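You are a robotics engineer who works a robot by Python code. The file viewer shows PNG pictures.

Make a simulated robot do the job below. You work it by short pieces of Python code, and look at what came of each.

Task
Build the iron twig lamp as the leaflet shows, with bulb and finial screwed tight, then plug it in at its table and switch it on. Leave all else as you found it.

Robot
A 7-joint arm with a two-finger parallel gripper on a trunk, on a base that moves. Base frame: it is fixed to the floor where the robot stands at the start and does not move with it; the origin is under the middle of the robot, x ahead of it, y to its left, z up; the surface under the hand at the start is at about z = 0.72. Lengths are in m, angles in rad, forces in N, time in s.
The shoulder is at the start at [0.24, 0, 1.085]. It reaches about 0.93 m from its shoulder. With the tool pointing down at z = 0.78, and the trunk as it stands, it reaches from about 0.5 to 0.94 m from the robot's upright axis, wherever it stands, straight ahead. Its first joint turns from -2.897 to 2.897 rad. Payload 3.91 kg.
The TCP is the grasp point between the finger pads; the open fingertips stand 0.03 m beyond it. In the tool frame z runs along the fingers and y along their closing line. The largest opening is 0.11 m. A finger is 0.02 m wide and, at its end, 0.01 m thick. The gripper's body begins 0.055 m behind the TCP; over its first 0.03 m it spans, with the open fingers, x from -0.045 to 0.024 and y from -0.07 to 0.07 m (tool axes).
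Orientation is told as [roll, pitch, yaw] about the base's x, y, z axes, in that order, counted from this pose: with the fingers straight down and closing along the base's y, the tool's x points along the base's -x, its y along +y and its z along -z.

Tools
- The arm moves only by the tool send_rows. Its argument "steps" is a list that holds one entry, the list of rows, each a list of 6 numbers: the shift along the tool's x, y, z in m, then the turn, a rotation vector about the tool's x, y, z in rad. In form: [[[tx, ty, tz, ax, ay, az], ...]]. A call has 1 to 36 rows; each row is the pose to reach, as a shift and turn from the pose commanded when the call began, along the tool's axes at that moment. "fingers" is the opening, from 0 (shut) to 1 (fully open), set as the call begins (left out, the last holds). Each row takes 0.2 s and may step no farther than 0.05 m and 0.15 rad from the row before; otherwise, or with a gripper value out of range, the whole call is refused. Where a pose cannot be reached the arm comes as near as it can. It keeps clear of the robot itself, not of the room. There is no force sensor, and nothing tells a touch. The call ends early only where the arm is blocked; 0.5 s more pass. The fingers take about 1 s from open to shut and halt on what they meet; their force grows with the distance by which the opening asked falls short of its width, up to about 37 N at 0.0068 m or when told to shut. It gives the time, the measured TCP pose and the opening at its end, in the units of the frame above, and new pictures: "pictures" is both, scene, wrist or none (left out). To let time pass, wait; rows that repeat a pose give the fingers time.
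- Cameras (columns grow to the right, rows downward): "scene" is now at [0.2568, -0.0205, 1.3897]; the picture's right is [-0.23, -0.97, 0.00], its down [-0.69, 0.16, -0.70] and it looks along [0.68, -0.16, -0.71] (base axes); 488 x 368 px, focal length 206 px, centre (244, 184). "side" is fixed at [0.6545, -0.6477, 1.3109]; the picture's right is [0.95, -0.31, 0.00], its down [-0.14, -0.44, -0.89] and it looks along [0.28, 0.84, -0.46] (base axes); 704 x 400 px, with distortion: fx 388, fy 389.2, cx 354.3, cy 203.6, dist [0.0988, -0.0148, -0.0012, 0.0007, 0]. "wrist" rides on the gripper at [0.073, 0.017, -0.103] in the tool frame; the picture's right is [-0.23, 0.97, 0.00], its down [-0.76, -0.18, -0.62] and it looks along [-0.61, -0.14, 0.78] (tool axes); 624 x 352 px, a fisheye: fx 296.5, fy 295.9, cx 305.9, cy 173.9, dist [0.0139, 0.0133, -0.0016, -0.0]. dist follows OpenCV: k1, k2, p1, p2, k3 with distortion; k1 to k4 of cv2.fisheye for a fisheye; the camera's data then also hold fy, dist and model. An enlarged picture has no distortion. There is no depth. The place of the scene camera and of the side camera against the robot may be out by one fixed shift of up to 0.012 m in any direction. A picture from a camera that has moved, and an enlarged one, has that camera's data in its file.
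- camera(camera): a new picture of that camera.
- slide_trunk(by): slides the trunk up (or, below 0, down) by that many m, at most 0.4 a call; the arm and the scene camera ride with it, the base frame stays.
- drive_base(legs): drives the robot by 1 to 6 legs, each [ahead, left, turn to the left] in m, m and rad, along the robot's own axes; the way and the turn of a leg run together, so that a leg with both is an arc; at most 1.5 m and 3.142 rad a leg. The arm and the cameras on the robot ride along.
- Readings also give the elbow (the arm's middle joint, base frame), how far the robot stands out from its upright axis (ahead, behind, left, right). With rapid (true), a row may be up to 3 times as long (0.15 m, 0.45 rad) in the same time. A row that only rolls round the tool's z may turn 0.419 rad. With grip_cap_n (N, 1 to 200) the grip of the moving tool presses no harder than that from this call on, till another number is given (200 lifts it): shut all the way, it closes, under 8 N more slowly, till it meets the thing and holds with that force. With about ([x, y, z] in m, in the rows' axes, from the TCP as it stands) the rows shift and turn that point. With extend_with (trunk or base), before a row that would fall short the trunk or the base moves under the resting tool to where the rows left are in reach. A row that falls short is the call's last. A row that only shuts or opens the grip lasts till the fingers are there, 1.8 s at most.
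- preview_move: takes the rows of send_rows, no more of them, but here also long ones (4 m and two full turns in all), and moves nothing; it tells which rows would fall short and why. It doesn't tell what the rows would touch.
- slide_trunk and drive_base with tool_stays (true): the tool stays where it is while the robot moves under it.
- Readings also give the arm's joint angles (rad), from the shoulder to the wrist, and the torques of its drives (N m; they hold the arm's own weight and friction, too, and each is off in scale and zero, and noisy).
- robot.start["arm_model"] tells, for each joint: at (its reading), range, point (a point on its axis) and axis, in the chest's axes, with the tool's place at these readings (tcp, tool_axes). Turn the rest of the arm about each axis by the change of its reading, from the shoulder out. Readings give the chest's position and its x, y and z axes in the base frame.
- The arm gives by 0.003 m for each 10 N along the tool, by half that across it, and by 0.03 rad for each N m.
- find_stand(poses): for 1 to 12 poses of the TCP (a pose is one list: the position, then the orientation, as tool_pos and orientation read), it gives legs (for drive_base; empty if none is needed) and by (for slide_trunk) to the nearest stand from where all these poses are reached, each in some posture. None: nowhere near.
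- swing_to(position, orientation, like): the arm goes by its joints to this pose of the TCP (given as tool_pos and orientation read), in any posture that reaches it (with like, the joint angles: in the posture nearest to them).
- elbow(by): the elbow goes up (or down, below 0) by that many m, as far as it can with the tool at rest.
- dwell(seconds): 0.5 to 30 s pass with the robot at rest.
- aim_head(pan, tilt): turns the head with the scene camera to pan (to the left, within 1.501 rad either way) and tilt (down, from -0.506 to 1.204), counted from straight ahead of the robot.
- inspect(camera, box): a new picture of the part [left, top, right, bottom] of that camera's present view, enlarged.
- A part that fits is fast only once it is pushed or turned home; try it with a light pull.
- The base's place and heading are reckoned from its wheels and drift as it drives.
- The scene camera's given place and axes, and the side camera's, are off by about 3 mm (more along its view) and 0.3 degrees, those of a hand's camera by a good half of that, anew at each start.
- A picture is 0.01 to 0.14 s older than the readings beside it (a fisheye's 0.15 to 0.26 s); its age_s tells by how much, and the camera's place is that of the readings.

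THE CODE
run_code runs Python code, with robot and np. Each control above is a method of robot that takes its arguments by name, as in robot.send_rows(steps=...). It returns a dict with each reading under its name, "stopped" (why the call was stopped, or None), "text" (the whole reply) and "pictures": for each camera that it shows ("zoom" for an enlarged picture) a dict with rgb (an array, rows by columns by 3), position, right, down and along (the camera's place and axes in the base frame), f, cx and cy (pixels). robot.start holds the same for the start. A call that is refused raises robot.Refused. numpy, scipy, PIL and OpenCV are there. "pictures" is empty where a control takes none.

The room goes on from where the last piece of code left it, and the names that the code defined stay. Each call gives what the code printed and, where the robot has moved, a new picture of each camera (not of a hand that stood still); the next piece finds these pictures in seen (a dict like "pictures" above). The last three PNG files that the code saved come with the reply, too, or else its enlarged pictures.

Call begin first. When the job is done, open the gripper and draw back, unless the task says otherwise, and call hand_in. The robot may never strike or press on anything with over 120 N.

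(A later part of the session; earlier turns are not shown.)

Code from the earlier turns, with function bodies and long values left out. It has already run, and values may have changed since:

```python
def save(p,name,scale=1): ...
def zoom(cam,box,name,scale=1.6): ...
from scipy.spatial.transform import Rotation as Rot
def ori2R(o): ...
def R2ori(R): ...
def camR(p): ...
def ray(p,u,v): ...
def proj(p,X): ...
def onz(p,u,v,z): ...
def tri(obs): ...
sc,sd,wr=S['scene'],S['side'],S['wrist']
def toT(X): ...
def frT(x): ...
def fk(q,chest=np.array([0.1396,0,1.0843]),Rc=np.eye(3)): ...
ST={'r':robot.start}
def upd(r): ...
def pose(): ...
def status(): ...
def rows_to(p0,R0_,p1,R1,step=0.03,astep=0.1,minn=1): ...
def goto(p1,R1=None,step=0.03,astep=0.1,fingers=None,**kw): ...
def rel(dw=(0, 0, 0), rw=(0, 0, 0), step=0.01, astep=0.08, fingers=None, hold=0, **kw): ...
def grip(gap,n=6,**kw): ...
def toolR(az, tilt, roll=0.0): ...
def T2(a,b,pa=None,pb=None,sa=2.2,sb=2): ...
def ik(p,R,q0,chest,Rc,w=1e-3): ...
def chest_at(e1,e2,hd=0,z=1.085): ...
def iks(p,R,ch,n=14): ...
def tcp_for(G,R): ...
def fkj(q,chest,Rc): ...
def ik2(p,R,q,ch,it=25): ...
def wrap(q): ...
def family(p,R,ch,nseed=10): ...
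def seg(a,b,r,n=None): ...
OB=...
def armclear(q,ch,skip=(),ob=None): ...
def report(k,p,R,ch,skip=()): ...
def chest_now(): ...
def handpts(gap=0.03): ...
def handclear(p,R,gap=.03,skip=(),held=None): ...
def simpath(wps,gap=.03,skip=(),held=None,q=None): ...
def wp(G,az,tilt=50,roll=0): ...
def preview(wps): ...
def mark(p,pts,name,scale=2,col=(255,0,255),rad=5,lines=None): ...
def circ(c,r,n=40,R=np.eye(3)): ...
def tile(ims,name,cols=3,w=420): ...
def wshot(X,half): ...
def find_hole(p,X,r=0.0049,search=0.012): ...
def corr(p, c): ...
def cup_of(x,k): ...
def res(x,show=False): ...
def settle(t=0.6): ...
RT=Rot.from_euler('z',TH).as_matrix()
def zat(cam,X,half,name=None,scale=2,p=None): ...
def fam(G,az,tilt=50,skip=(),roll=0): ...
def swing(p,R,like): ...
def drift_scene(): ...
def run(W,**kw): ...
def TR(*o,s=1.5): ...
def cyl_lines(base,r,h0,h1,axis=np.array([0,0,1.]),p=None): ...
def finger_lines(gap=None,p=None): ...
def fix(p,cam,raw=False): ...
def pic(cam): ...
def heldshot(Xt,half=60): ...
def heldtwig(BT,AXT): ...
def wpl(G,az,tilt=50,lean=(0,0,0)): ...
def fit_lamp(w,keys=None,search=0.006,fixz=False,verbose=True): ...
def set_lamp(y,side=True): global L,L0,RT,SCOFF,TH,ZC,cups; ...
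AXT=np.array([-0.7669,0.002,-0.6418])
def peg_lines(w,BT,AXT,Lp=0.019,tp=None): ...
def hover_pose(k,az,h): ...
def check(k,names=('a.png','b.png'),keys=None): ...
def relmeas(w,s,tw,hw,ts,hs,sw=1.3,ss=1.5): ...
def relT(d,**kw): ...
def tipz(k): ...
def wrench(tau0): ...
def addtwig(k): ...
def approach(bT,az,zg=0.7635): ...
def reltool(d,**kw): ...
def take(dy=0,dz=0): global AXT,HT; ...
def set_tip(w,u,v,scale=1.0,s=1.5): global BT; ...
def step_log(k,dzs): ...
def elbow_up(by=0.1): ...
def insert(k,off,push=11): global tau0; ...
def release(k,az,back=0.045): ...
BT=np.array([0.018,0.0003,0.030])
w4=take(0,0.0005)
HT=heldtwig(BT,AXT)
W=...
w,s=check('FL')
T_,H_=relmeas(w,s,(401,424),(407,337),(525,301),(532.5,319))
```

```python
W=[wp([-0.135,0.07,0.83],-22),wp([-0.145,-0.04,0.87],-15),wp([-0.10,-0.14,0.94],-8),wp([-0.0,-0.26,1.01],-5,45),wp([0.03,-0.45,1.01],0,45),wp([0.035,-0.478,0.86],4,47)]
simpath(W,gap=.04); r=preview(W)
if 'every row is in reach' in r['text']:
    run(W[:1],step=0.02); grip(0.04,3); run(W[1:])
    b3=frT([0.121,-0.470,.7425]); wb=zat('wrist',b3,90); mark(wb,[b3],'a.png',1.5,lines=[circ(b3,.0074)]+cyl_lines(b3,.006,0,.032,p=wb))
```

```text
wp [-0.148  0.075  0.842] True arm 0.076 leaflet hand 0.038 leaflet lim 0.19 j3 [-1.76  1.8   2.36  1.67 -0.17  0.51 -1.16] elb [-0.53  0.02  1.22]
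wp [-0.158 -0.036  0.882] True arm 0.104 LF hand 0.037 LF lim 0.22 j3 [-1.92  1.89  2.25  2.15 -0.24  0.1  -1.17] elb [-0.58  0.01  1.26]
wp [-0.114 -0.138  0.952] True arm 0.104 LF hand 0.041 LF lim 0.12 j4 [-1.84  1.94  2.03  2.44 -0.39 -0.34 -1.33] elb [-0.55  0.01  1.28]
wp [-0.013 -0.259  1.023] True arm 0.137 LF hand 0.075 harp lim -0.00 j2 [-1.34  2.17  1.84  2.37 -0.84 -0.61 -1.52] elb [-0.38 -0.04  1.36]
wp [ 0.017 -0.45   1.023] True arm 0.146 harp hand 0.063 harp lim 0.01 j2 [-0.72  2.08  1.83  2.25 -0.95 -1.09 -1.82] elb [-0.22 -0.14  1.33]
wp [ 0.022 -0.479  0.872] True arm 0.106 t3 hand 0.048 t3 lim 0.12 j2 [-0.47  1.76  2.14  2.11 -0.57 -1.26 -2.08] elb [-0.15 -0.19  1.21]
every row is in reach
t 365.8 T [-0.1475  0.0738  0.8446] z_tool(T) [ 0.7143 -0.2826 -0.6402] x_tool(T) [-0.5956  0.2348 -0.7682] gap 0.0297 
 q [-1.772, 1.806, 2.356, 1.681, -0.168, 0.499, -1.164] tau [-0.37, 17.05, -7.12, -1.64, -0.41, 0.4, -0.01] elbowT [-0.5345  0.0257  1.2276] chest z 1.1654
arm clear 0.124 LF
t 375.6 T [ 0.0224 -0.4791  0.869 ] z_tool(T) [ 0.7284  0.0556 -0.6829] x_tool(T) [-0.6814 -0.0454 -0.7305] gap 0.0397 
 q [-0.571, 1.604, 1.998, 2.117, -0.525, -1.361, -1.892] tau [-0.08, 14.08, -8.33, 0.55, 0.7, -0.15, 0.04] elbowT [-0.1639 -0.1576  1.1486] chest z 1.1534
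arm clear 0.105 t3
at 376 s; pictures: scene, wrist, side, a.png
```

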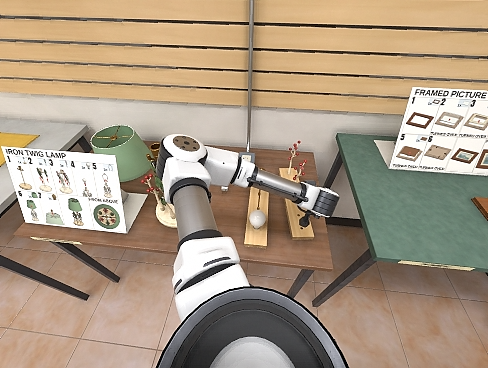

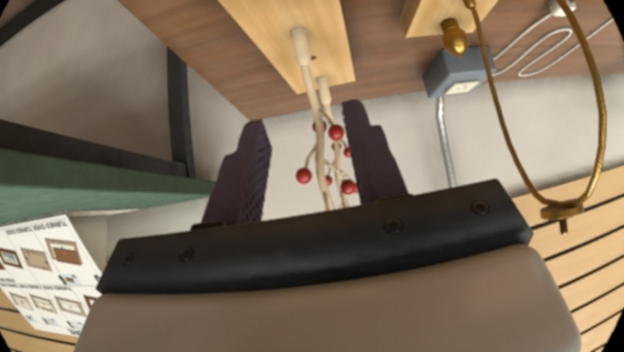

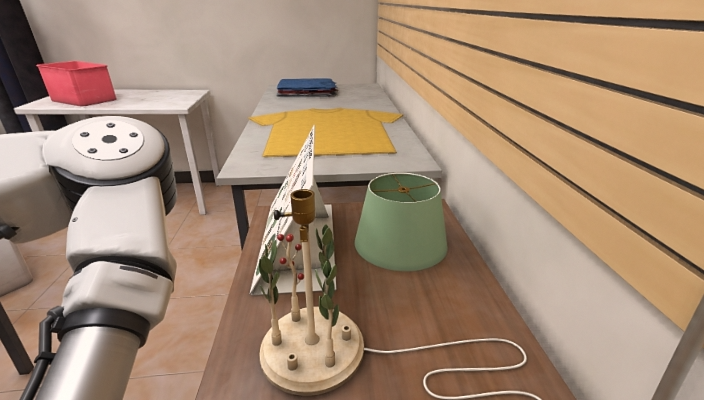

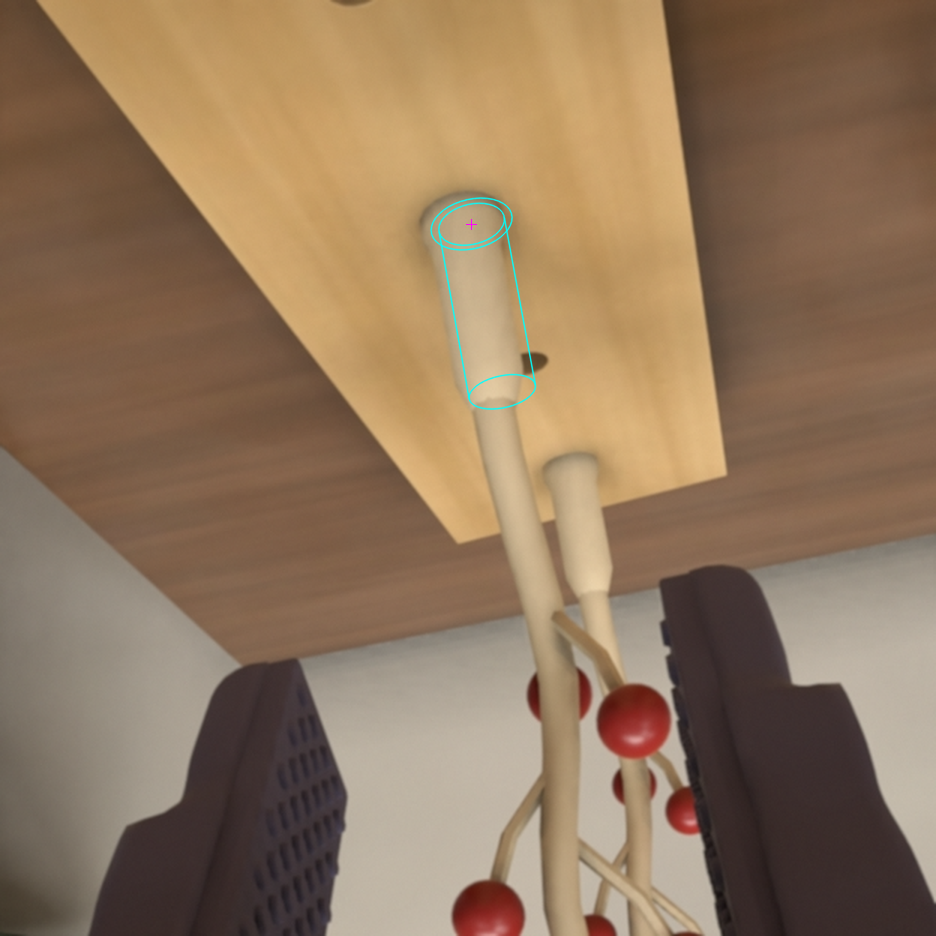

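```python
t3=toT(onz(wb,461/1.5,219/1.5,.7425)); print(t3, 't5',toT(onz(wb,571/1.5,464/1.5,.7425)))
wA,wB=approach([t3[0],t3[1]],5,zg=0.7645)
```

```text
[ 0.1186 -0.4717  0.7425] t5 [ 0.2326 -0.4554  0.7425]
t 377.6 T [ 0.0646 -0.4745  0.7881] z_tool(T) [ 0.7616  0.0646 -0.6448] x_tool(T) [-0.6425 -0.0545 -0.7643] gap 0.0397 
 q [-0.511, 1.459, 2.112, 1.885, -0.339, -1.262, -1.929] tau [-0.13, 15.57, -8.59, 1.27, 0.76, -0.27, 0.05] elbowT [-0.1609 -0.1777  1.0934] chest z 1.1528
arm clear 0.066 t3
t 379.8 T [ 0.1059 -0.4752  0.7782] z_tool(T) [ 0.7672  0.0668 -0.6379] x_tool(T) [-0.6356 -0.0545 -0.7701] gap 0.0397 
 q [-0.471, 1.436, 2.107, 1.733, -0.344, -1.166, -1.895] tau [-0.13, 17.22, -8.25, 0.68, 0.72, -0.28, 0.0] elbowT [-0.1547 -0.1922  1.0846] chest z 1.1535
arm clear 0.027 t3
base in tool [0.0185 0.0023 0.0321]
at 380 s; pictures: scene, wrist, side, a.png, b.png
```

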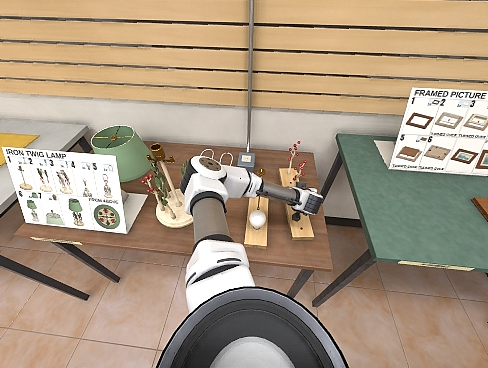

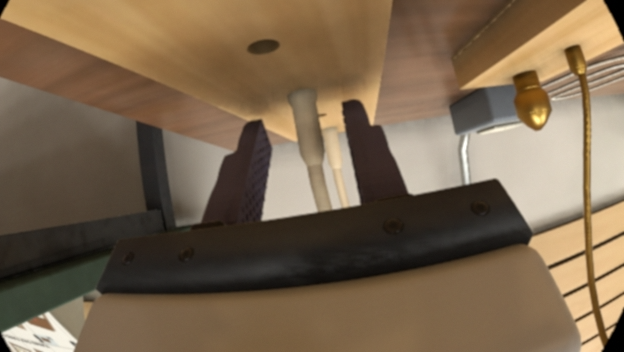

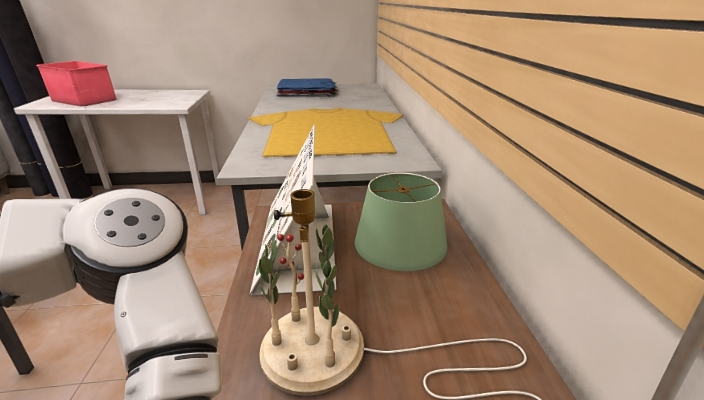

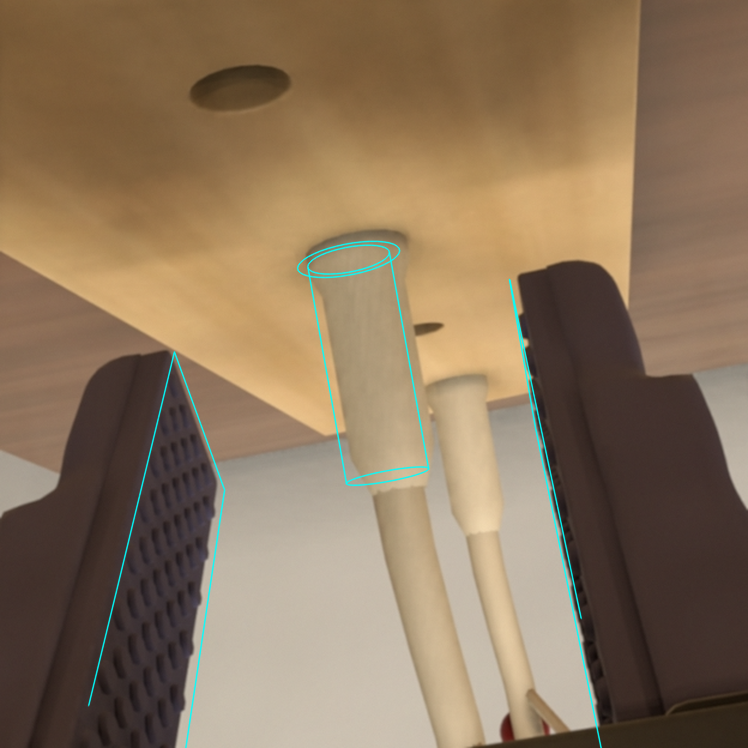

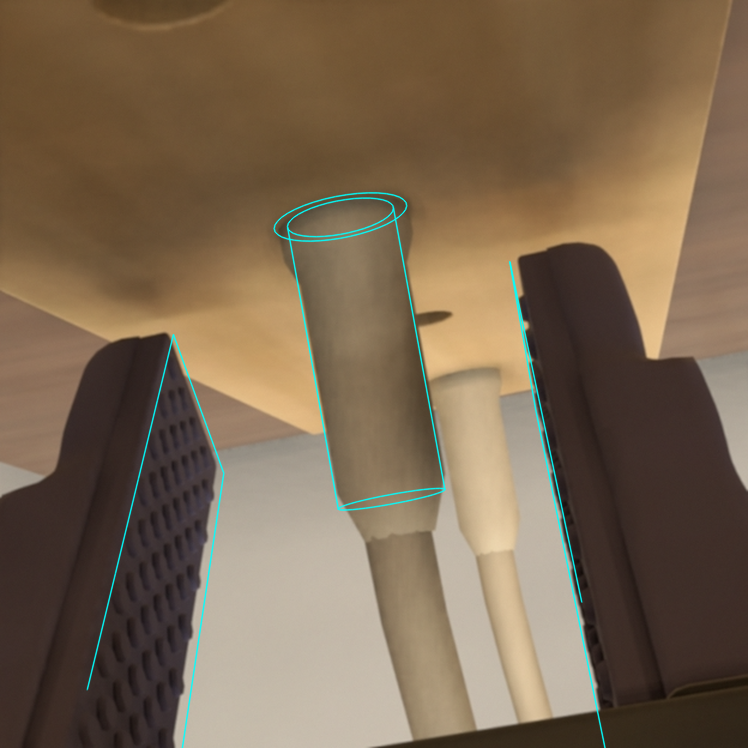

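```python
w4=take(0.0025,0.0)
OB.pop('t3',None); HT=heldtwig(BT,AXT)
W=[wp([0.09,-0.476,0.85],5),wp([0.04,-0.45,1.0],0,45),wp([0.0,-0.26,1.01],5,45),wp([-0.05,-0.17,0.93],15),wp([-0.08,-0.115,0.83],25),wp([-0.06,-0.085,0.82],28),hover_pose('FR',28,0.007)]
simpath(W,gap=.012,held=HT); r=preview(W)
```

```text
gap 0.0109 [-0.7701  0.002  -0.6379]
wp [ 0.076 -0.477  0.862] True arm 0.088 harp hand 0.051 table lim 0.51 j3 [-0.53  1.59  2.01  1.96 -0.49 -1.28 -1.87] elb [-0.16 -0.17  1.14]
wp [ 0.027 -0.45   1.013] True arm 0.100 harp hand 0.067 harp lim 0.29 j2 [-0.76  1.87  1.71  2.22 -0.91 -1.25 -1.66] elb [-0.21 -0.11  1.25]
wp [-0.013 -0.261  1.023] True arm 0.140 harp hand 0.028 harp lim 0.17 j4 [-1.35  1.91  1.66  2.39 -0.92 -1.01 -1.44] elb [-0.38 -0.    1.27]
wp [-0.063 -0.174  0.942] True arm 0.154 LF hand 0.074 harp lim 0.09 j4 [-1.57  1.73  1.91  2.48 -0.45 -1.05 -1.58] elb [-0.45  0.03  1.2 ]
wp [-0.092 -0.121  0.842] True arm 0.119 LF hand 0.064 table lim 0.10 j4 [-1.65  1.53  2.16  2.37 -0.14 -1.1  -1.66] elb [-0.49  0.03  1.12]
wp [-0.072 -0.091  0.832] True arm 0.086 LF hand 0.037 LF lim 0.25 j4 [-1.63  1.51  2.14  2.27 -0.17 -1.06 -1.66] elb [-0.48  0.03  1.11]
wp [-0.041 -0.061  0.826] True arm 0.044 LF hand 0.012 sock lim 0.34 j4 [-1.59  1.52  2.11  2.14 -0.21 -0.97 -1.64] elb [-0.46  0.03  1.11]
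every row is in reach
at 388 s; pictures: scene, wrist, side, a.png
```

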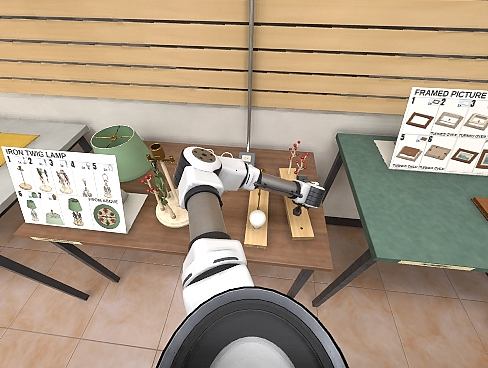

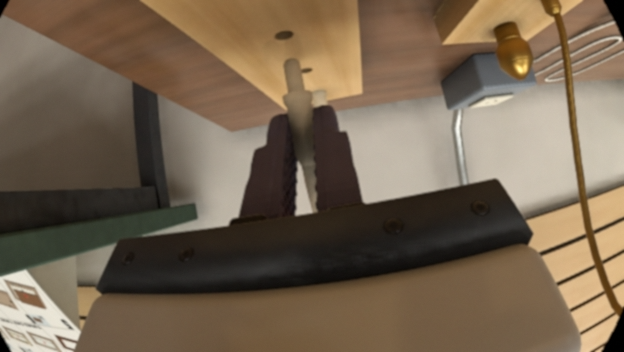

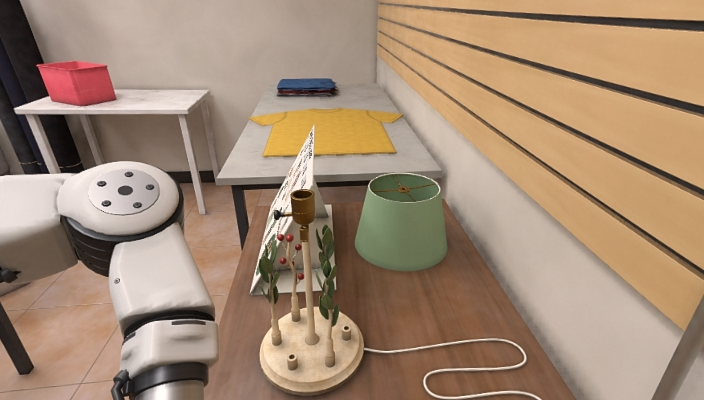

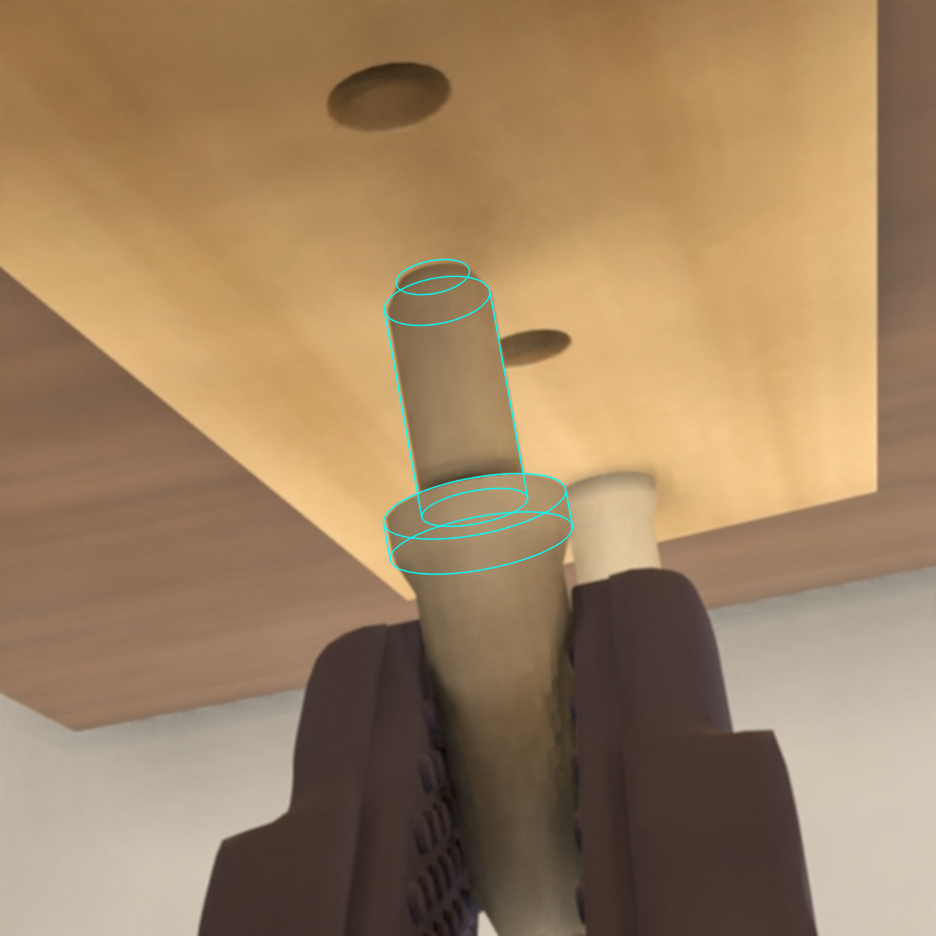

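```python
set_tip(w4,433,280,1.012)
run(W[:5]); run(W[5:6],step=0.015); run([hover_pose('FR',28,0.007)],step=0.008)
w,s=check('FR')
```

```text
BT [0.0183 0.0002 0.0312]
t 395.7 T [-0.093  -0.12    0.8403] z_tool(T) [ 0.6969  0.3216 -0.641 ] x_tool(T) [-0.5841 -0.264  -0.7675] gap 0.0109 
 q [-1.689, 1.492, 2.133, 2.381, -0.152, -1.098, -1.592] tau [-0.4, 12.45, -7.58, 3.18, 0.83, 0.07, 0.01] elbowT [-0.4958  0.0278  1.0982] chest z 1.1463
arm clear 0.118 LF
t 397.3 T [-0.0718 -0.0913  0.831 ] z_tool(T) [ 0.6794  0.3559 -0.6417] x_tool(T) [-0.5646 -0.3052 -0.7669] gap 0.0109 
 q [-1.662, 1.468, 2.11, 2.272, -0.182, -1.072, -1.602] tau [0.02, 13.03, -8.19, 2.89, 0.82, 0.0, 0.01] elbowT [-0.4886  0.0275  1.0969] chest z 1.1504
arm clear 0.086 LF
t 399.5 T [-0.0436 -0.0607  0.8278] z_tool(T) [ 0.6776  0.3618 -0.6402] x_tool(T) [-0.5659 -0.2994 -0.7682] gap 0.0109 
 q [-1.62, 1.489, 2.075, 2.157, -0.239, -0.99, -1.574] tau [-0.18, 13.27, -8.8, 2.21, 0.8, 0.08, -0.01] elbowT [-0.4701  0.03    1.1001] chest z 1.1453
arm clear 0.046 LF
tip-cup by readings [-0.001   0.0007  0.0079] axis [0.0026 0.0015 1.    ]
tip-cup by wrist [-0.0002 -0.0002  0.0079] area 0.919724494889067
at 400 s; pictures: scene, wrist, side, a.png, b.png
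```

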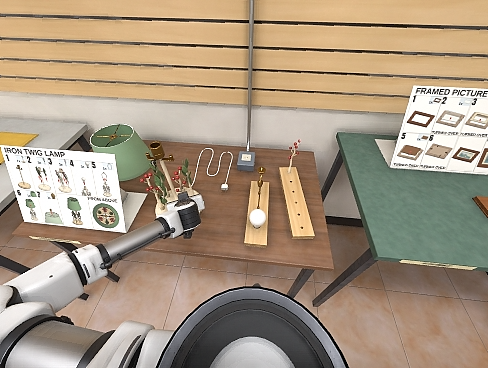

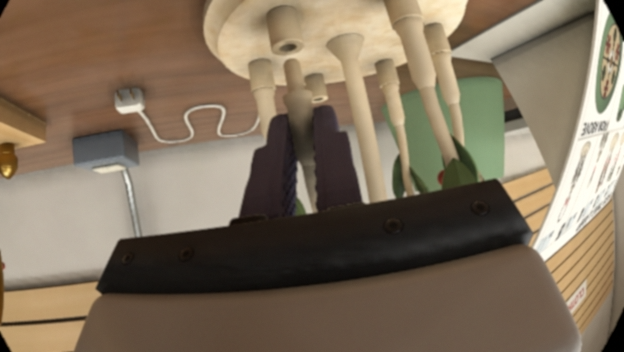

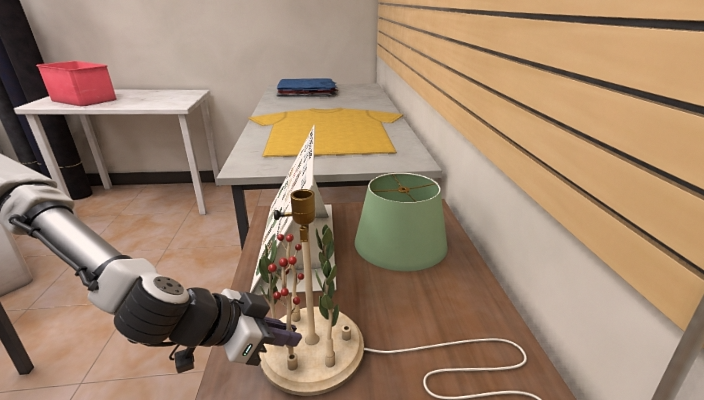

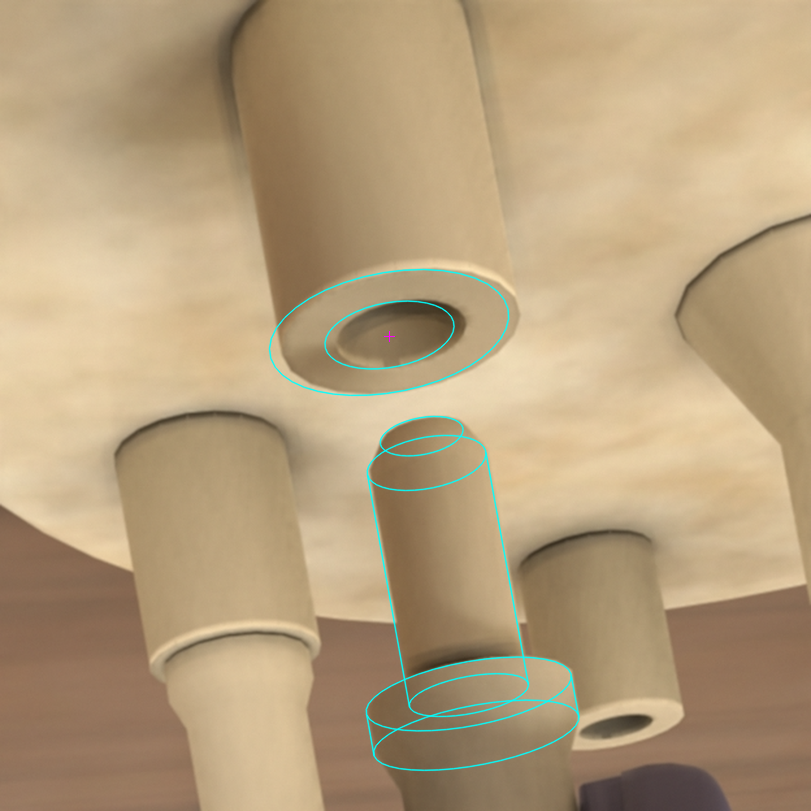

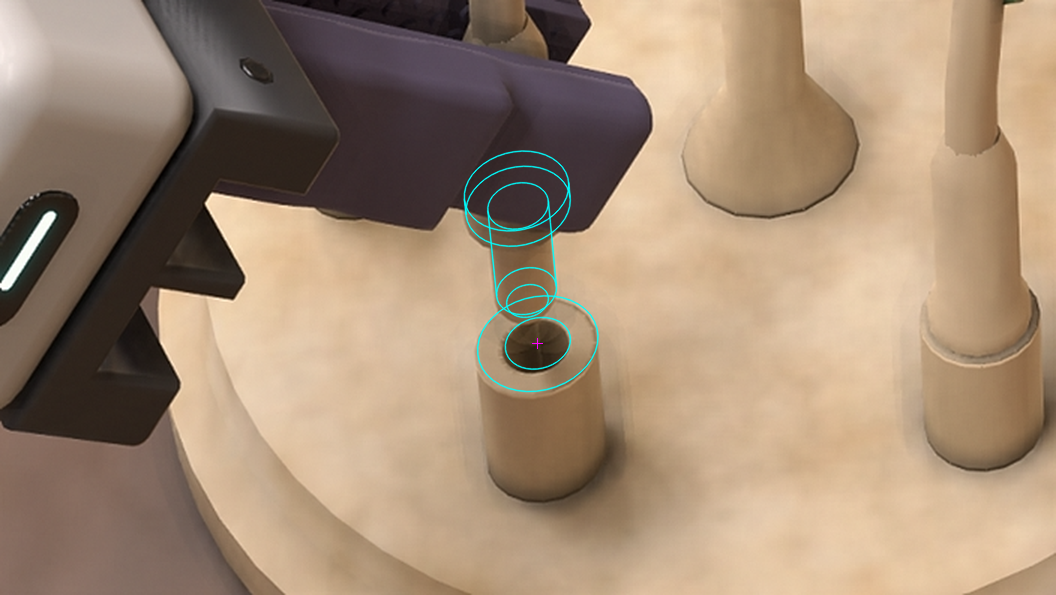

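```python
T_,H_=relmeas(w,s,(422,436),(401,335),(529,307),(535,347))
if insert('FR',(T_-H_)@RT): release('FR',28)
status()
```

```text
tip-hole [-0.0003  0.0002  0.0078] [0.0004, 0.0004] [0.0006, 0.0006] tip in tool [ 0.0332 -0.0001  0.0437] hole T [-0.0324 -0.0551  0.7666]
in 0.004 0.0036 [ 0.3 -0.2  2.3]
in 0.008 0.0079 [1.  0.1 2.5]
in 0.013 0.0152 [-0.9  0.1  0.2]
in 0.018 0.0188 [ 1.4 -0.3  1.2]
push 0.02 0.021 [ 0.1  0.4 -0.4]
push 0.022 0.021 [0.8 0.5 4.9]
push 0.024 0.021 [1.  1.3 7.4]
push 0.026 0.0211 [ 1.2  0.8 14. ]
ease -0.0015 0.0211 [1.4 0.8 5.1]
ease -0.0008 0.0211 [0.1 0.8 4.4]
ease -0.0001 0.0211 [1.8 0.5 3.4]
ease 0.0006 0.0211 [2.1 0.8 1.2]
ease 0.0013 0.0211 [ 1.6  0.7 -0.9]
rest 0.0211 [3.  1.2 2.6]
t 423.6 T [-0.0827 -0.0811  0.8157] z_tool(T) [ 0.6762  0.3646 -0.6402] x_tool(T) [-0.5686 -0.2943 -0.7682] gap 0.0299 
 q [-1.695, 1.47, 2.142, 2.272, -0.143, -1.049, -1.6] tau [-0.18, 12.39, -8.01, 2.83, 0.77, -0.01, -0.01] elbowT [-0.5014  0.0297  1.0869] chest z 1.1425
at 424 s; pictures: scene, wrist, side, a.png, b.png
```

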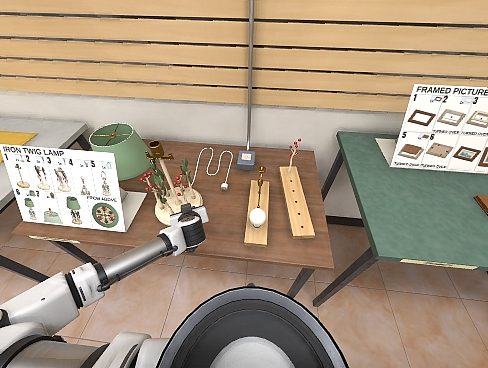

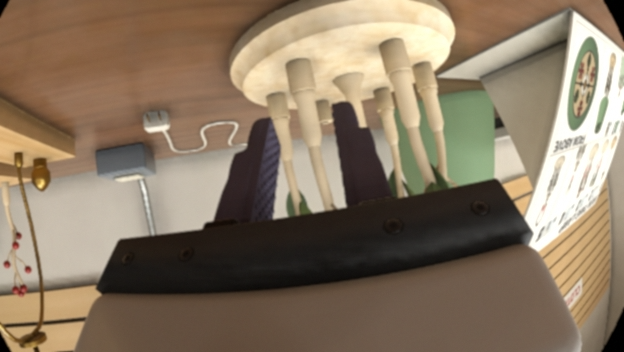

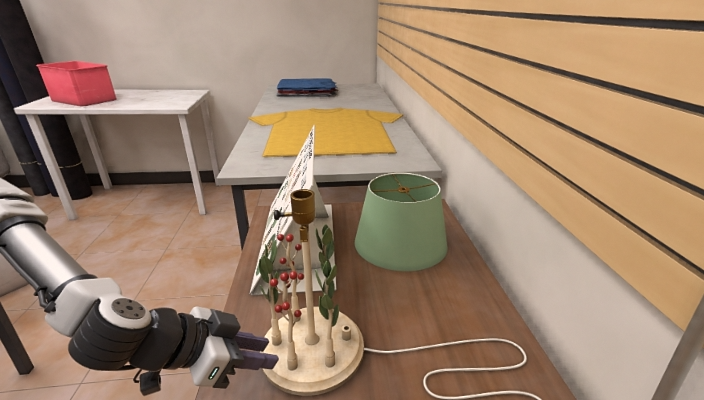

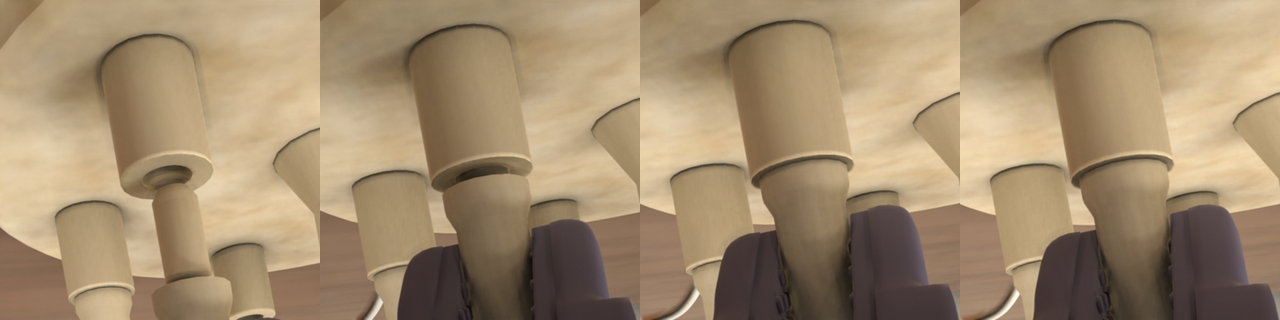

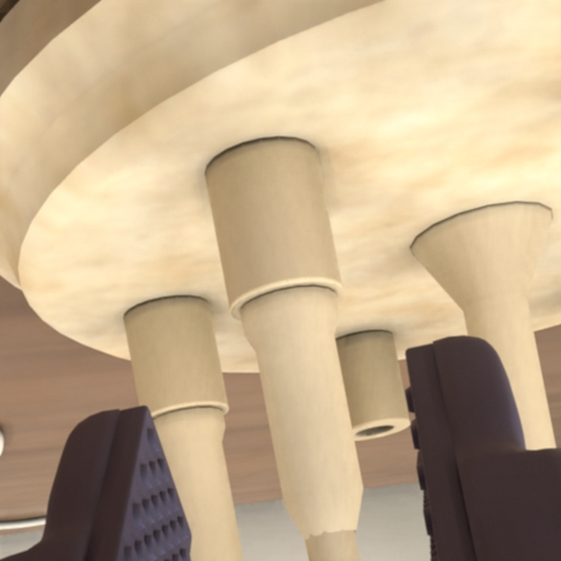

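```python
print('feet',toT(onz(sc,333,305,0)),toT(onz(sc,362,305,0)),toT(onz(sc,146,304,0)))
for st in [(-.60,-.48,0.0),(-.60,-.45,0.2)]:
    ch=chest_at(*st,z=1.15); print(st)
    for az in (130,145): fam([.064,0,.787],az)
    fam([.2335,-.4555,.765],5,skip=('t5',))
```

```text
feet [-0.1445 -0.5612  0.    ] [-0.1436 -0.7351  0.    ] [-0.1452  0.5621  0.    ]
(-0.6, -0.48, 0.0)
[0.064, 0, 0.787] 130
    [-1.08  1.22  1.61  0.93 -0.58 -1.84 -2.15] 0.028 LBR [-0.17 -0.2   1.02]
    [-1.05  1.34  1.86  0.93 -0.86 -1.76 -2.25] 0.028 LBR [-0.16 -0.19  1.06]
    [-1.01  1.45  2.07  0.93 -1.09 -1.66 -2.32] 0.028 LBR [-0.14 -0.2   1.09]
    [-0.94  1.54  2.3   0.93 -1.32 -1.56 -2.36] 0.028 LBR [-0.13 -0.2   1.12]
    [-0.89  1.59  2.45  0.93 -1.48 -1.48 -2.37] 0.028 LBR [-0.12 -0.21  1.13]
    [-0.89  1.6   2.45  0.93  1.66  1.48  0.77] 0.028 LBR [-0.11 -0.21  1.13]
[0.064, 0, 0.787] 145
    [-0.85  1.22  1.44  0.49 -0.58 -1.84 -2.17] 0.040 LBR [-0.11 -0.25  1.03]
    [-0.85  1.3   1.76  0.49 -0.92 -1.78 -2.24] 0.041 LBR [-0.11 -0.24  1.05]
    [-0.82  1.37  2.08  0.49 -1.25 -1.71 -2.27] 0.043 LBR [-0.1  -0.25  1.06]
    [-0.79  1.41  2.26  0.49  1.71  1.67  0.86] 0.043 LBR [-0.09 -0.25  1.07]
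    [-0.76  1.44  2.44  0.49  1.52  1.62  0.86] 0.043 LBR [-0.09 -0.25  1.08]
    [-0.75  1.45  2.49  0.49 -1.67 -1.61 -2.28] 0.043 LBR [-0.09 -0.25  1.08]
[0.2335, -0.4555, 0.765] 5
    [-1.03  1.25  1.98  1.86 -0.21 -1.   -1.45] 0.001 harp [-0.16 -0.21  1.02]
    [-0.96  1.37  2.07  1.86 -0.23 -0.96 -1.62] 0.005 harp [-0.13 -0.21  1.06]
    [-0.89  1.49  2.17  1.86 -0.23 -0.93 -1.79] 0.015 harp [-0.11 -0.22  1.1 ]
    [-0.81  1.6   2.27  1.86 -0.23 -0.9  -1.96] 0.027 harp [-0.09 -0.24  1.14]
    [-0.72  1.7   2.38  1.86 -0.23 -0.87 -2.12] 0.038 harp [-0.07 -0.26  1.17]
    [-0.62  1.78  2.49  1.86 -0.21 -0.84 -2.29] 0.049 harp [-0.06 -0.29  1.2 ]
    [-0.62  1.78  2.49  1.86 -0.21 -0.84 -2.29] 0.049 harp [-0.06 -0.29  1.2 ]
(-0.6, -0.45, 0.2)
[0.064, 0, 0.787] 130
    [-0.87  1.28  1.77  1.15 -0.8  -1.94 -2.38] 0.002 LBR [-0.17 -0.12  1.04]
    [-0.83  1.41  1.97  1.15 -1.03 -1.83 -2.47] 0.009 LBR [-0.16 -0.12  1.08]
    [-0.77  1.53  2.17  1.15 -1.25 -1.71 -2.53] 0.020 LBR [-0.14 -0.12  1.12]
    [-0.71  1.6   2.31  1.15 -1.4  -1.62 -2.55] 0.028 LBR [-0.12 -0.13  1.14]
    [-0.65  1.66  2.44  1.15  1.62  1.54  0.58] 0.028 LBR [-0.11 -0.15  1.15]
    [-0.61  1.69  2.51  1.15  1.55  1.49  0.58] 0.028 LBR [-0.1  -0.15  1.16]
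[0.064, 0, 0.787] 145
    [-0.74  1.33  1.83  0.88 -1.04 -1.93 -2.5 ] 0.004 LBR [-0.13 -0.14  1.06]
    [-0.7   1.43  2.05  0.88 -1.28 -1.84 -2.55] 0.013 LBR [-0.12 -0.14  1.08]
    [-0.66  1.49  2.2   0.88 -1.44 -1.77 -2.56] 0.022 LBR [-0.11 -0.15  1.1 ]
    [-0.63  1.53  2.31  0.88  1.59  1.71  0.57] 0.027 LBR [-0.1  -0.16  1.11]
    [-0.59  1.57  2.43  0.88 -1.67 -1.66 -2.57] 0.033 LBR [-0.09 -0.16  1.12]
    [-0.56  1.59  2.51  0.88 -1.75 -1.62 -2.56] 0.037 LBR [-0.09 -0.17  1.13]
[0.2335, -0.4555, 0.765] 5
    [-0.64  1.22  1.95  1.82 -0.21 -1.12 -1.54] -0.017 harp [-0.12 -0.18  1.01]
    [-0.58  1.35  2.05  1.82 -0.25 -1.09 -1.69] -0.008 harp [-0.09 -0.18  1.06]
    [-0.46  1.54  2.2   1.82 -0.3  -1.03 -1.94] 0.013 harp [-0.06 -0.2   1.12]
    [-0.37  1.65  2.31  1.82 -0.33 -0.99 -2.09] 0.028 harp [-0.05 -0.23  1.15]
    [-0.28  1.74  2.43  1.82 -0.34 -0.94 -2.25] 0.040 harp [-0.03 -0.26  1.18]
    [-0.22  1.78  2.49  1.82 -0.35 -0.92 -2.32] 0.046 harp [-0.03 -0.27  1.2 ]
at 424 s; pictures: none, as the robot has not moved
```

```python
W=[wp([-0.10,-0.14,0.85],20),wp([-0.05,-0.18,0.94],10),wp([0.0,-0.26,1.02],5,45),wp([0.12,-0.45,1.01],10,45)]
simpath(W,gap=.04); run(W[:1],step=.02); grip(.04,3); run(W[1:]); elbow_up(0.05)
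W=[wp([0.14,-0.49,0.86],20,47),wp([0.196,-0.469,0.776],20),wp([0.2335,-0.4555,0.764],20)]
simpath(W,gap=.04);
```

```text
wp [-0.113 -0.145  0.862] True arm 0.084 LFR hand 0.037 LFR lim 0.07 j4 [-1.73  1.55  2.12  2.49 -0.17 -1.08 -1.57] elb [-0.51  0.03  1.12]
wp [-0.064 -0.182  0.952] True arm 0.124 LFR hand 0.060 LFR lim 0.05 j4 [-1.61  1.75  1.85  2.5  -0.52 -0.97 -1.48] elb [-0.47  0.03  1.2 ]
wp [-0.013 -0.261  1.033] True arm 0.138 LFR hand 0.080 harp lim 0.07 j4 [-1.37  1.95  1.6   2.39 -0.99 -1.   -1.42] elb [-0.38 -0.01  1.27]
wp [ 0.107 -0.452  1.023] True arm 0.136 harp hand 0.063 harp lim 0.20 j4 [-0.61  1.89  1.73  1.92 -1.01 -1.28 -1.65] elb [-0.18 -0.16  1.25]
t 425.5 T [-0.1142 -0.1456  0.8602] z_tool(T) [ 0.72   0.266 -0.641] x_tool(T) [-0.6016 -0.2213 -0.7675] gap 0.0299 
 q [-1.724, 1.531, 2.142, 2.484, -0.143, -1.089, -1.571] tau [-0.11, 11.18, -6.97, 3.01, 0.78, 0.08, -0.02] elbowT [-0.5118  0.0284  1.1152] chest z 1.1491
arm clear 0.131 LFR
goto off by 0.0044526519214847 0.003603455235492701 time: 431.6
tool_pos: [0.7417, -0.577, 1.0221]
orientation: [0.005, -0.785, -0.065]
finger_gap: 0.0403
joint angles: [-0.604, 1.808, 1.705, 1.915, -0.949, -1.335, -1.62]
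joint torques: [-0.85, 15.87, -9.72, -1.13, 0.81, 0.13, 0.06]
elbow: [0.5375, -0.2149, 1.2324]
joints allow a turn about the tool's z of: [4.712, -3.84]
trunk travel left (down, up): [-0.668, 0.014]
robot x, y, heading: [-0.0374, 
t 432.2 T [ 0.1076 -0.4562  1.0225] z_tool(T) [ 0.6973  0.12   -0.7067] x_tool(T) [-0.6968 -0.1179 -0.7075] gap 0.0403 
 q [-0.606, 1.808, 1.705, 1.916, -0.948, -1.333, -1.62] tau [-0.28, 15.45, -9.34, -1.91, 0.78, 0.05, 0.05] elbowT [-0.1743 -0.1558  1.235 ] chest z 1.1545
arm clear 0.168 harp
t 433.7 T [ 0.1084 -0.4561  1.0241] z_tool(T) [ 0.6969  0.1224 -0.7067] x_tool(T) [-0.6965 -0.1193 -0.7075] gap 0.0403 
 q [-0.574, 1.965, 1.824, 1.916, -1.035, -1.203, -1.709] tau [-0.27, 15.16, -8.92, -3.0, 0.81, -0.05, 0.03] elbowT [-0.183  -0.1711  1.2834] chest z 1.1539
arm clear 0.170 harp
wp [ 0.128 -0.495  0.872] True arm 0.124 t5 hand 0.065 t5 lim 0.23 j2 [-0.3   1.69  2.05  1.67 -0.79 -1.3  -1.99] elb [-0.13 -0.25  1.18]
wp [ 0.183 -0.474  0.788] True arm 0.068 t5 hand 0.038 t5 lim 0.41 j3 [-0.23  1.52  2.16  1.37 -0.65 -1.14 -1.99] elb [-0.13 -0.27  1.12]
wp [ 0.221 -0.46   0.776] True arm 0.028 t5 hand 0.010 t5 lim 0.40 j3 [-0.2   1.48  2.16  1.2  -0.67 -1.03 -1.91] elb [-0.13 -0.28  1.1 ]
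at 434 s; pictures: scene, wrist, side
```

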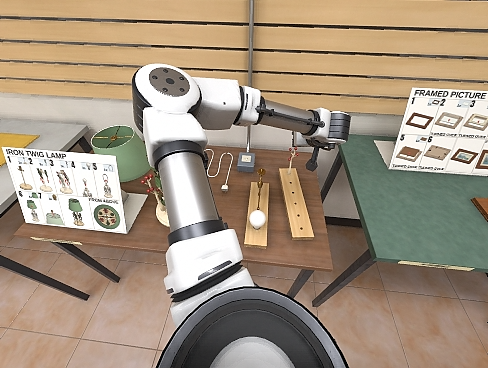

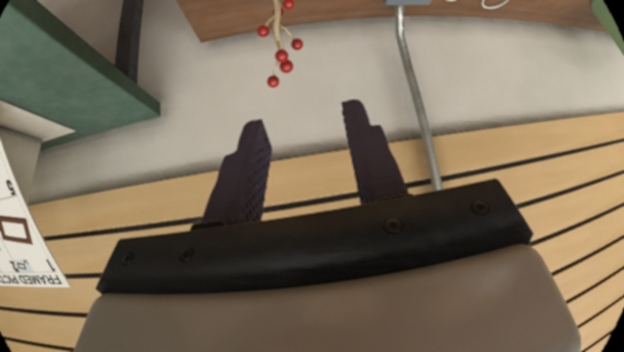

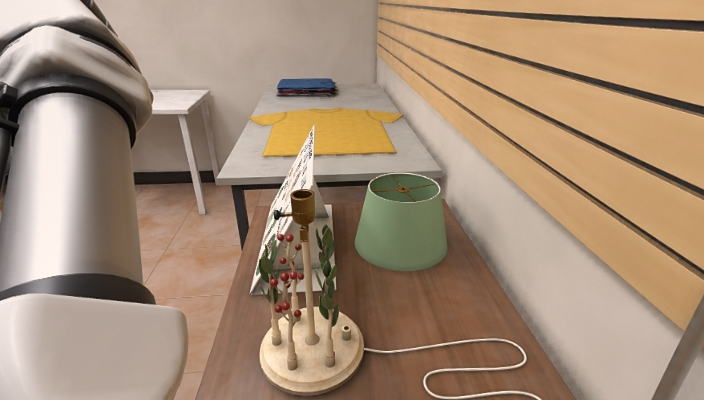

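```python
run(W[:1])
b5=frT([0.2335,-0.4555,.7425]); wb=zat('wrist',b5,90); mark(wb,[b5],'c.png',1.2,lines=[circ(b5,.0074)]+cyl_lines(b5,.006,0,.032,p=wb))
wA,wB=approach([0.2345,-0.4552],20,zg=0.7645)
```

```text
t 436.1 T [ 0.1273 -0.492   0.8706] z_tool(T) [ 0.6875  0.2488 -0.6822] x_tool(T) [-0.6412 -0.233  -0.7311] gap 0.0403 
 q [-0.332, 1.63, 2.011, 1.67, -0.744, -1.333, -1.958] tau [-0.11, 17.83, -8.31, -0.62, 0.67, -0.31, 0.0] elbowT [-0.1307 -0.2376  1.1647] chest z 1.1571
arm clear 0.123 t5
t 438.2 T [ 0.1837 -0.4746  0.7882] z_tool(T) [ 0.7191  0.2647 -0.6425] x_tool(T) [-0.6021 -0.2243 -0.7663] gap 0.0403 
 q [-0.253, 1.47, 2.101, 1.36, -0.6, -1.166, -1.951] tau [-0.55, 19.65, -7.94, -1.22, 0.65, -0.28, -0.01] elbowT [-0.1283 -0.2669  1.1021] chest z 1.158
arm clear 0.064 harp
t 440.5 T [ 0.2216 -0.4585  0.7768] z_tool(T) [ 0.7206  0.2568 -0.6441] x_tool(T) [-0.6056 -0.2194 -0.765 ] gap 0.0403 
 q [-0.229, 1.424, 2.086, 1.189, -0.606, -1.058, -1.862] tau [-0.26, 20.62, -7.34, -1.59, 0.69, -0.19, -0.01] elbowT [-0.1275 -0.2714  1.0887] chest z 1.158
arm clear 0.028 t5
base in tool [ 0.017  -0.0012  0.0316]
at 440 s; pictures: scene, wrist, side, c.png, a.png, b.png
```

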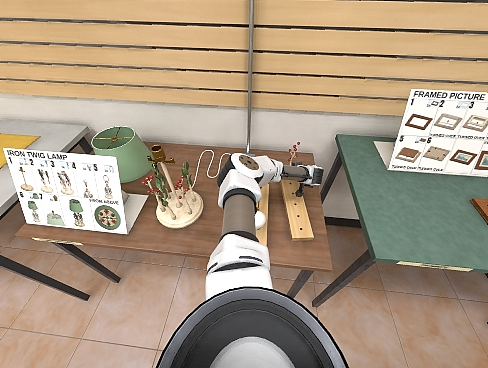

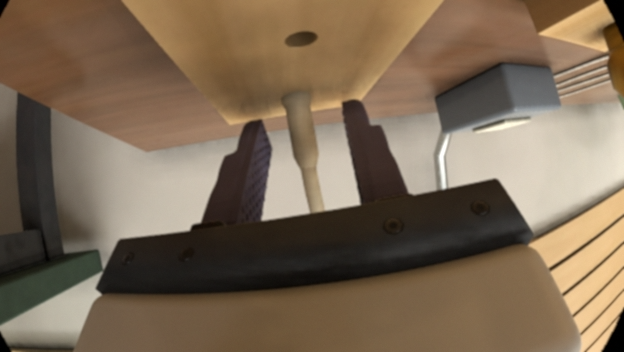

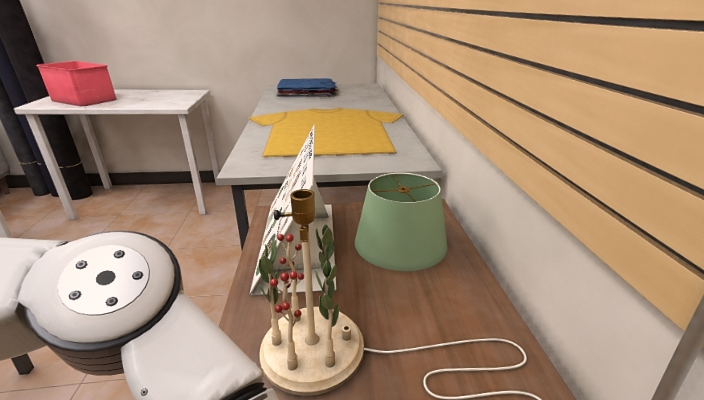

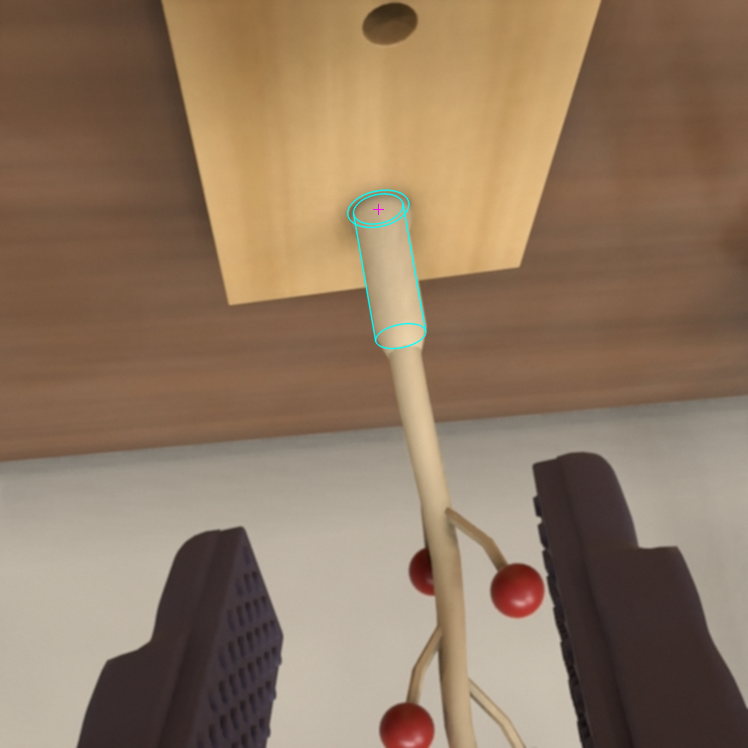

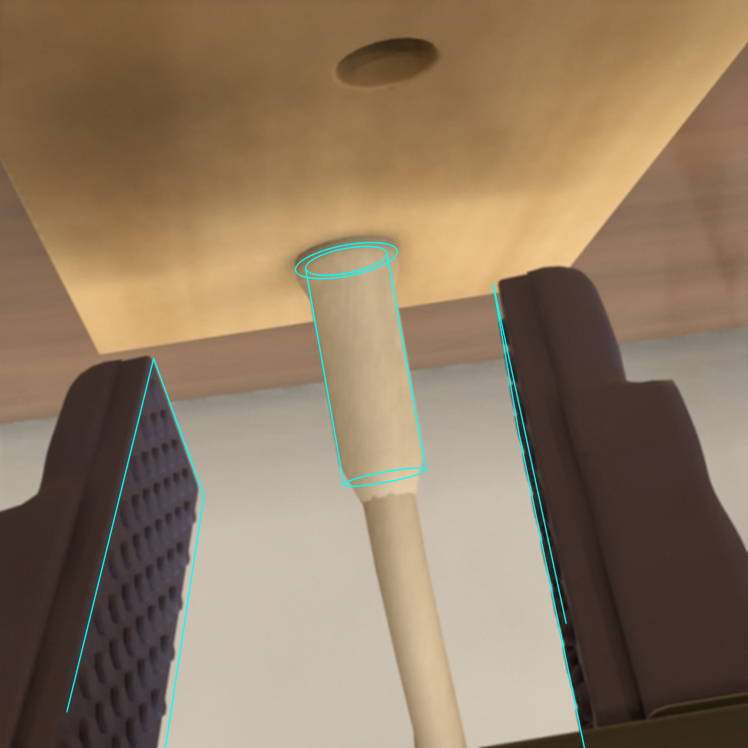

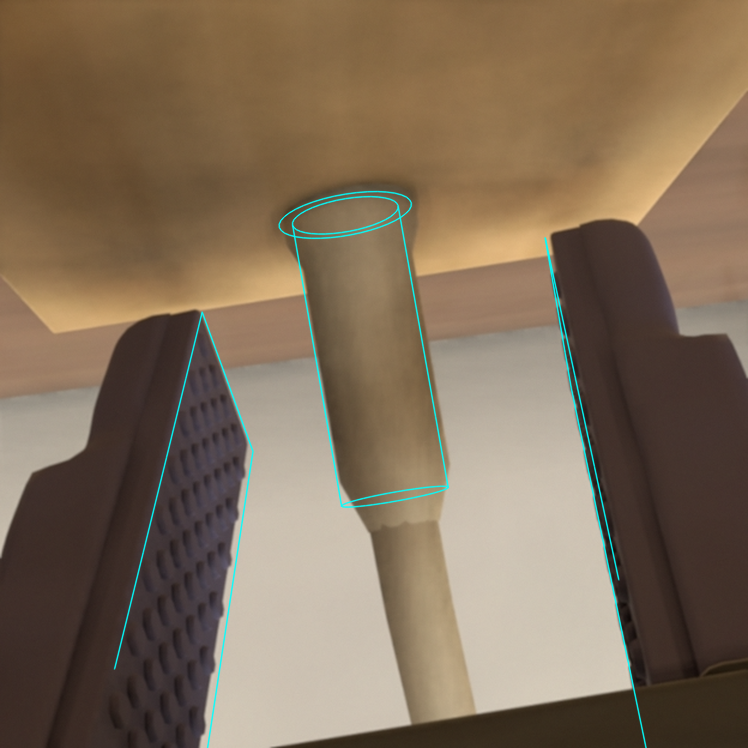

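```python
w4=take(-0.0008,0.0005)
OB.pop('t5',None); HT=heldtwig(BT,AXT)
W=[wp([0.2,-0.45,0.95],25),wp([0.13,-0.38,1.04],35),wp([0.08,-0.25,1.04],45)]
simpath(W,gap=.012,held=HT); r=preview(W)
if 'every row is in reach' in r['text']:
    run(W)
    x_,y_,h_=ST['r']['robot x, y, heading']; d=Rot.from_euler('z',-h_).as_matrix()@(frT([-0.60,-0.48,0])-[x_,y_,0]); print(d)
    r=upd(robot.drive_base(legs=[[float(d[0]),float(d[1]),0]])); settle(); status(); print(toT([*r['robot x, y, heading'][:2],0]))
```

```text
gap 0.0111 [-0.765   0.002  -0.6441]
wp [ 0.188 -0.456  0.962] True arm 0.073 harp hand 0.052 table lim 0.44 j2 [-0.36  1.73  1.91  1.54 -0.84 -1.34 -1.82] elb [-0.14 -0.23  1.21]
wp [ 0.119 -0.388  1.052] True arm 0.141 harp hand 0.084 harp lim 0.26 j2 [-0.57  1.9   1.78  1.83 -1.   -1.55 -1.92] elb [-0.18 -0.17  1.27]
wp [ 0.07  -0.26   1.052] True arm 0.140 harp hand 0.062 harp lim 0.22 j2 [-0.88  1.95  1.76  2.02 -1.01 -1.56 -1.98] elb [-0.24 -0.09  1.29]
every row is in reach
t 453.7 T [ 0.068  -0.2612  1.053 ] z_tool(T) [ 0.5378  0.5432 -0.6448] x_tool(T) [-0.4573 -0.4547 -0.7643] gap 0.0111 
 q [-0.887, 1.902, 1.714, 2.019, -0.991, -1.604, -1.948] tau [-0.36, 15.03, -8.73, -2.42, 0.9, -0.33, -0.02] elbowT [-0.2417 -0.0841  1.2721] chest z 1.1584
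arm clear 0.142 harp
[ 0.1224 -0.1491  0.    ]
t 456.4 T [ 0.1896 -0.406   1.051 ] z_tool(T) [ 0.5378  0.5432 -0.6448] x_tool(T) [-0.4573 -0.4547 -0.7643] gap 0.0111 
 q [-0.887, 1.902, 1.714, 2.019, -0.991, -1.604, -1.948] tau [-0.42, 14.73, -8.5, -2.08, 0.87, -0.28, 0.02] elbowT [-0.1199 -0.2294  1.2726] chest z 1.1589
[-0.5996 -0.4774  0.    ]
at 456 s; pictures: scene, wrist, side, a.png
```

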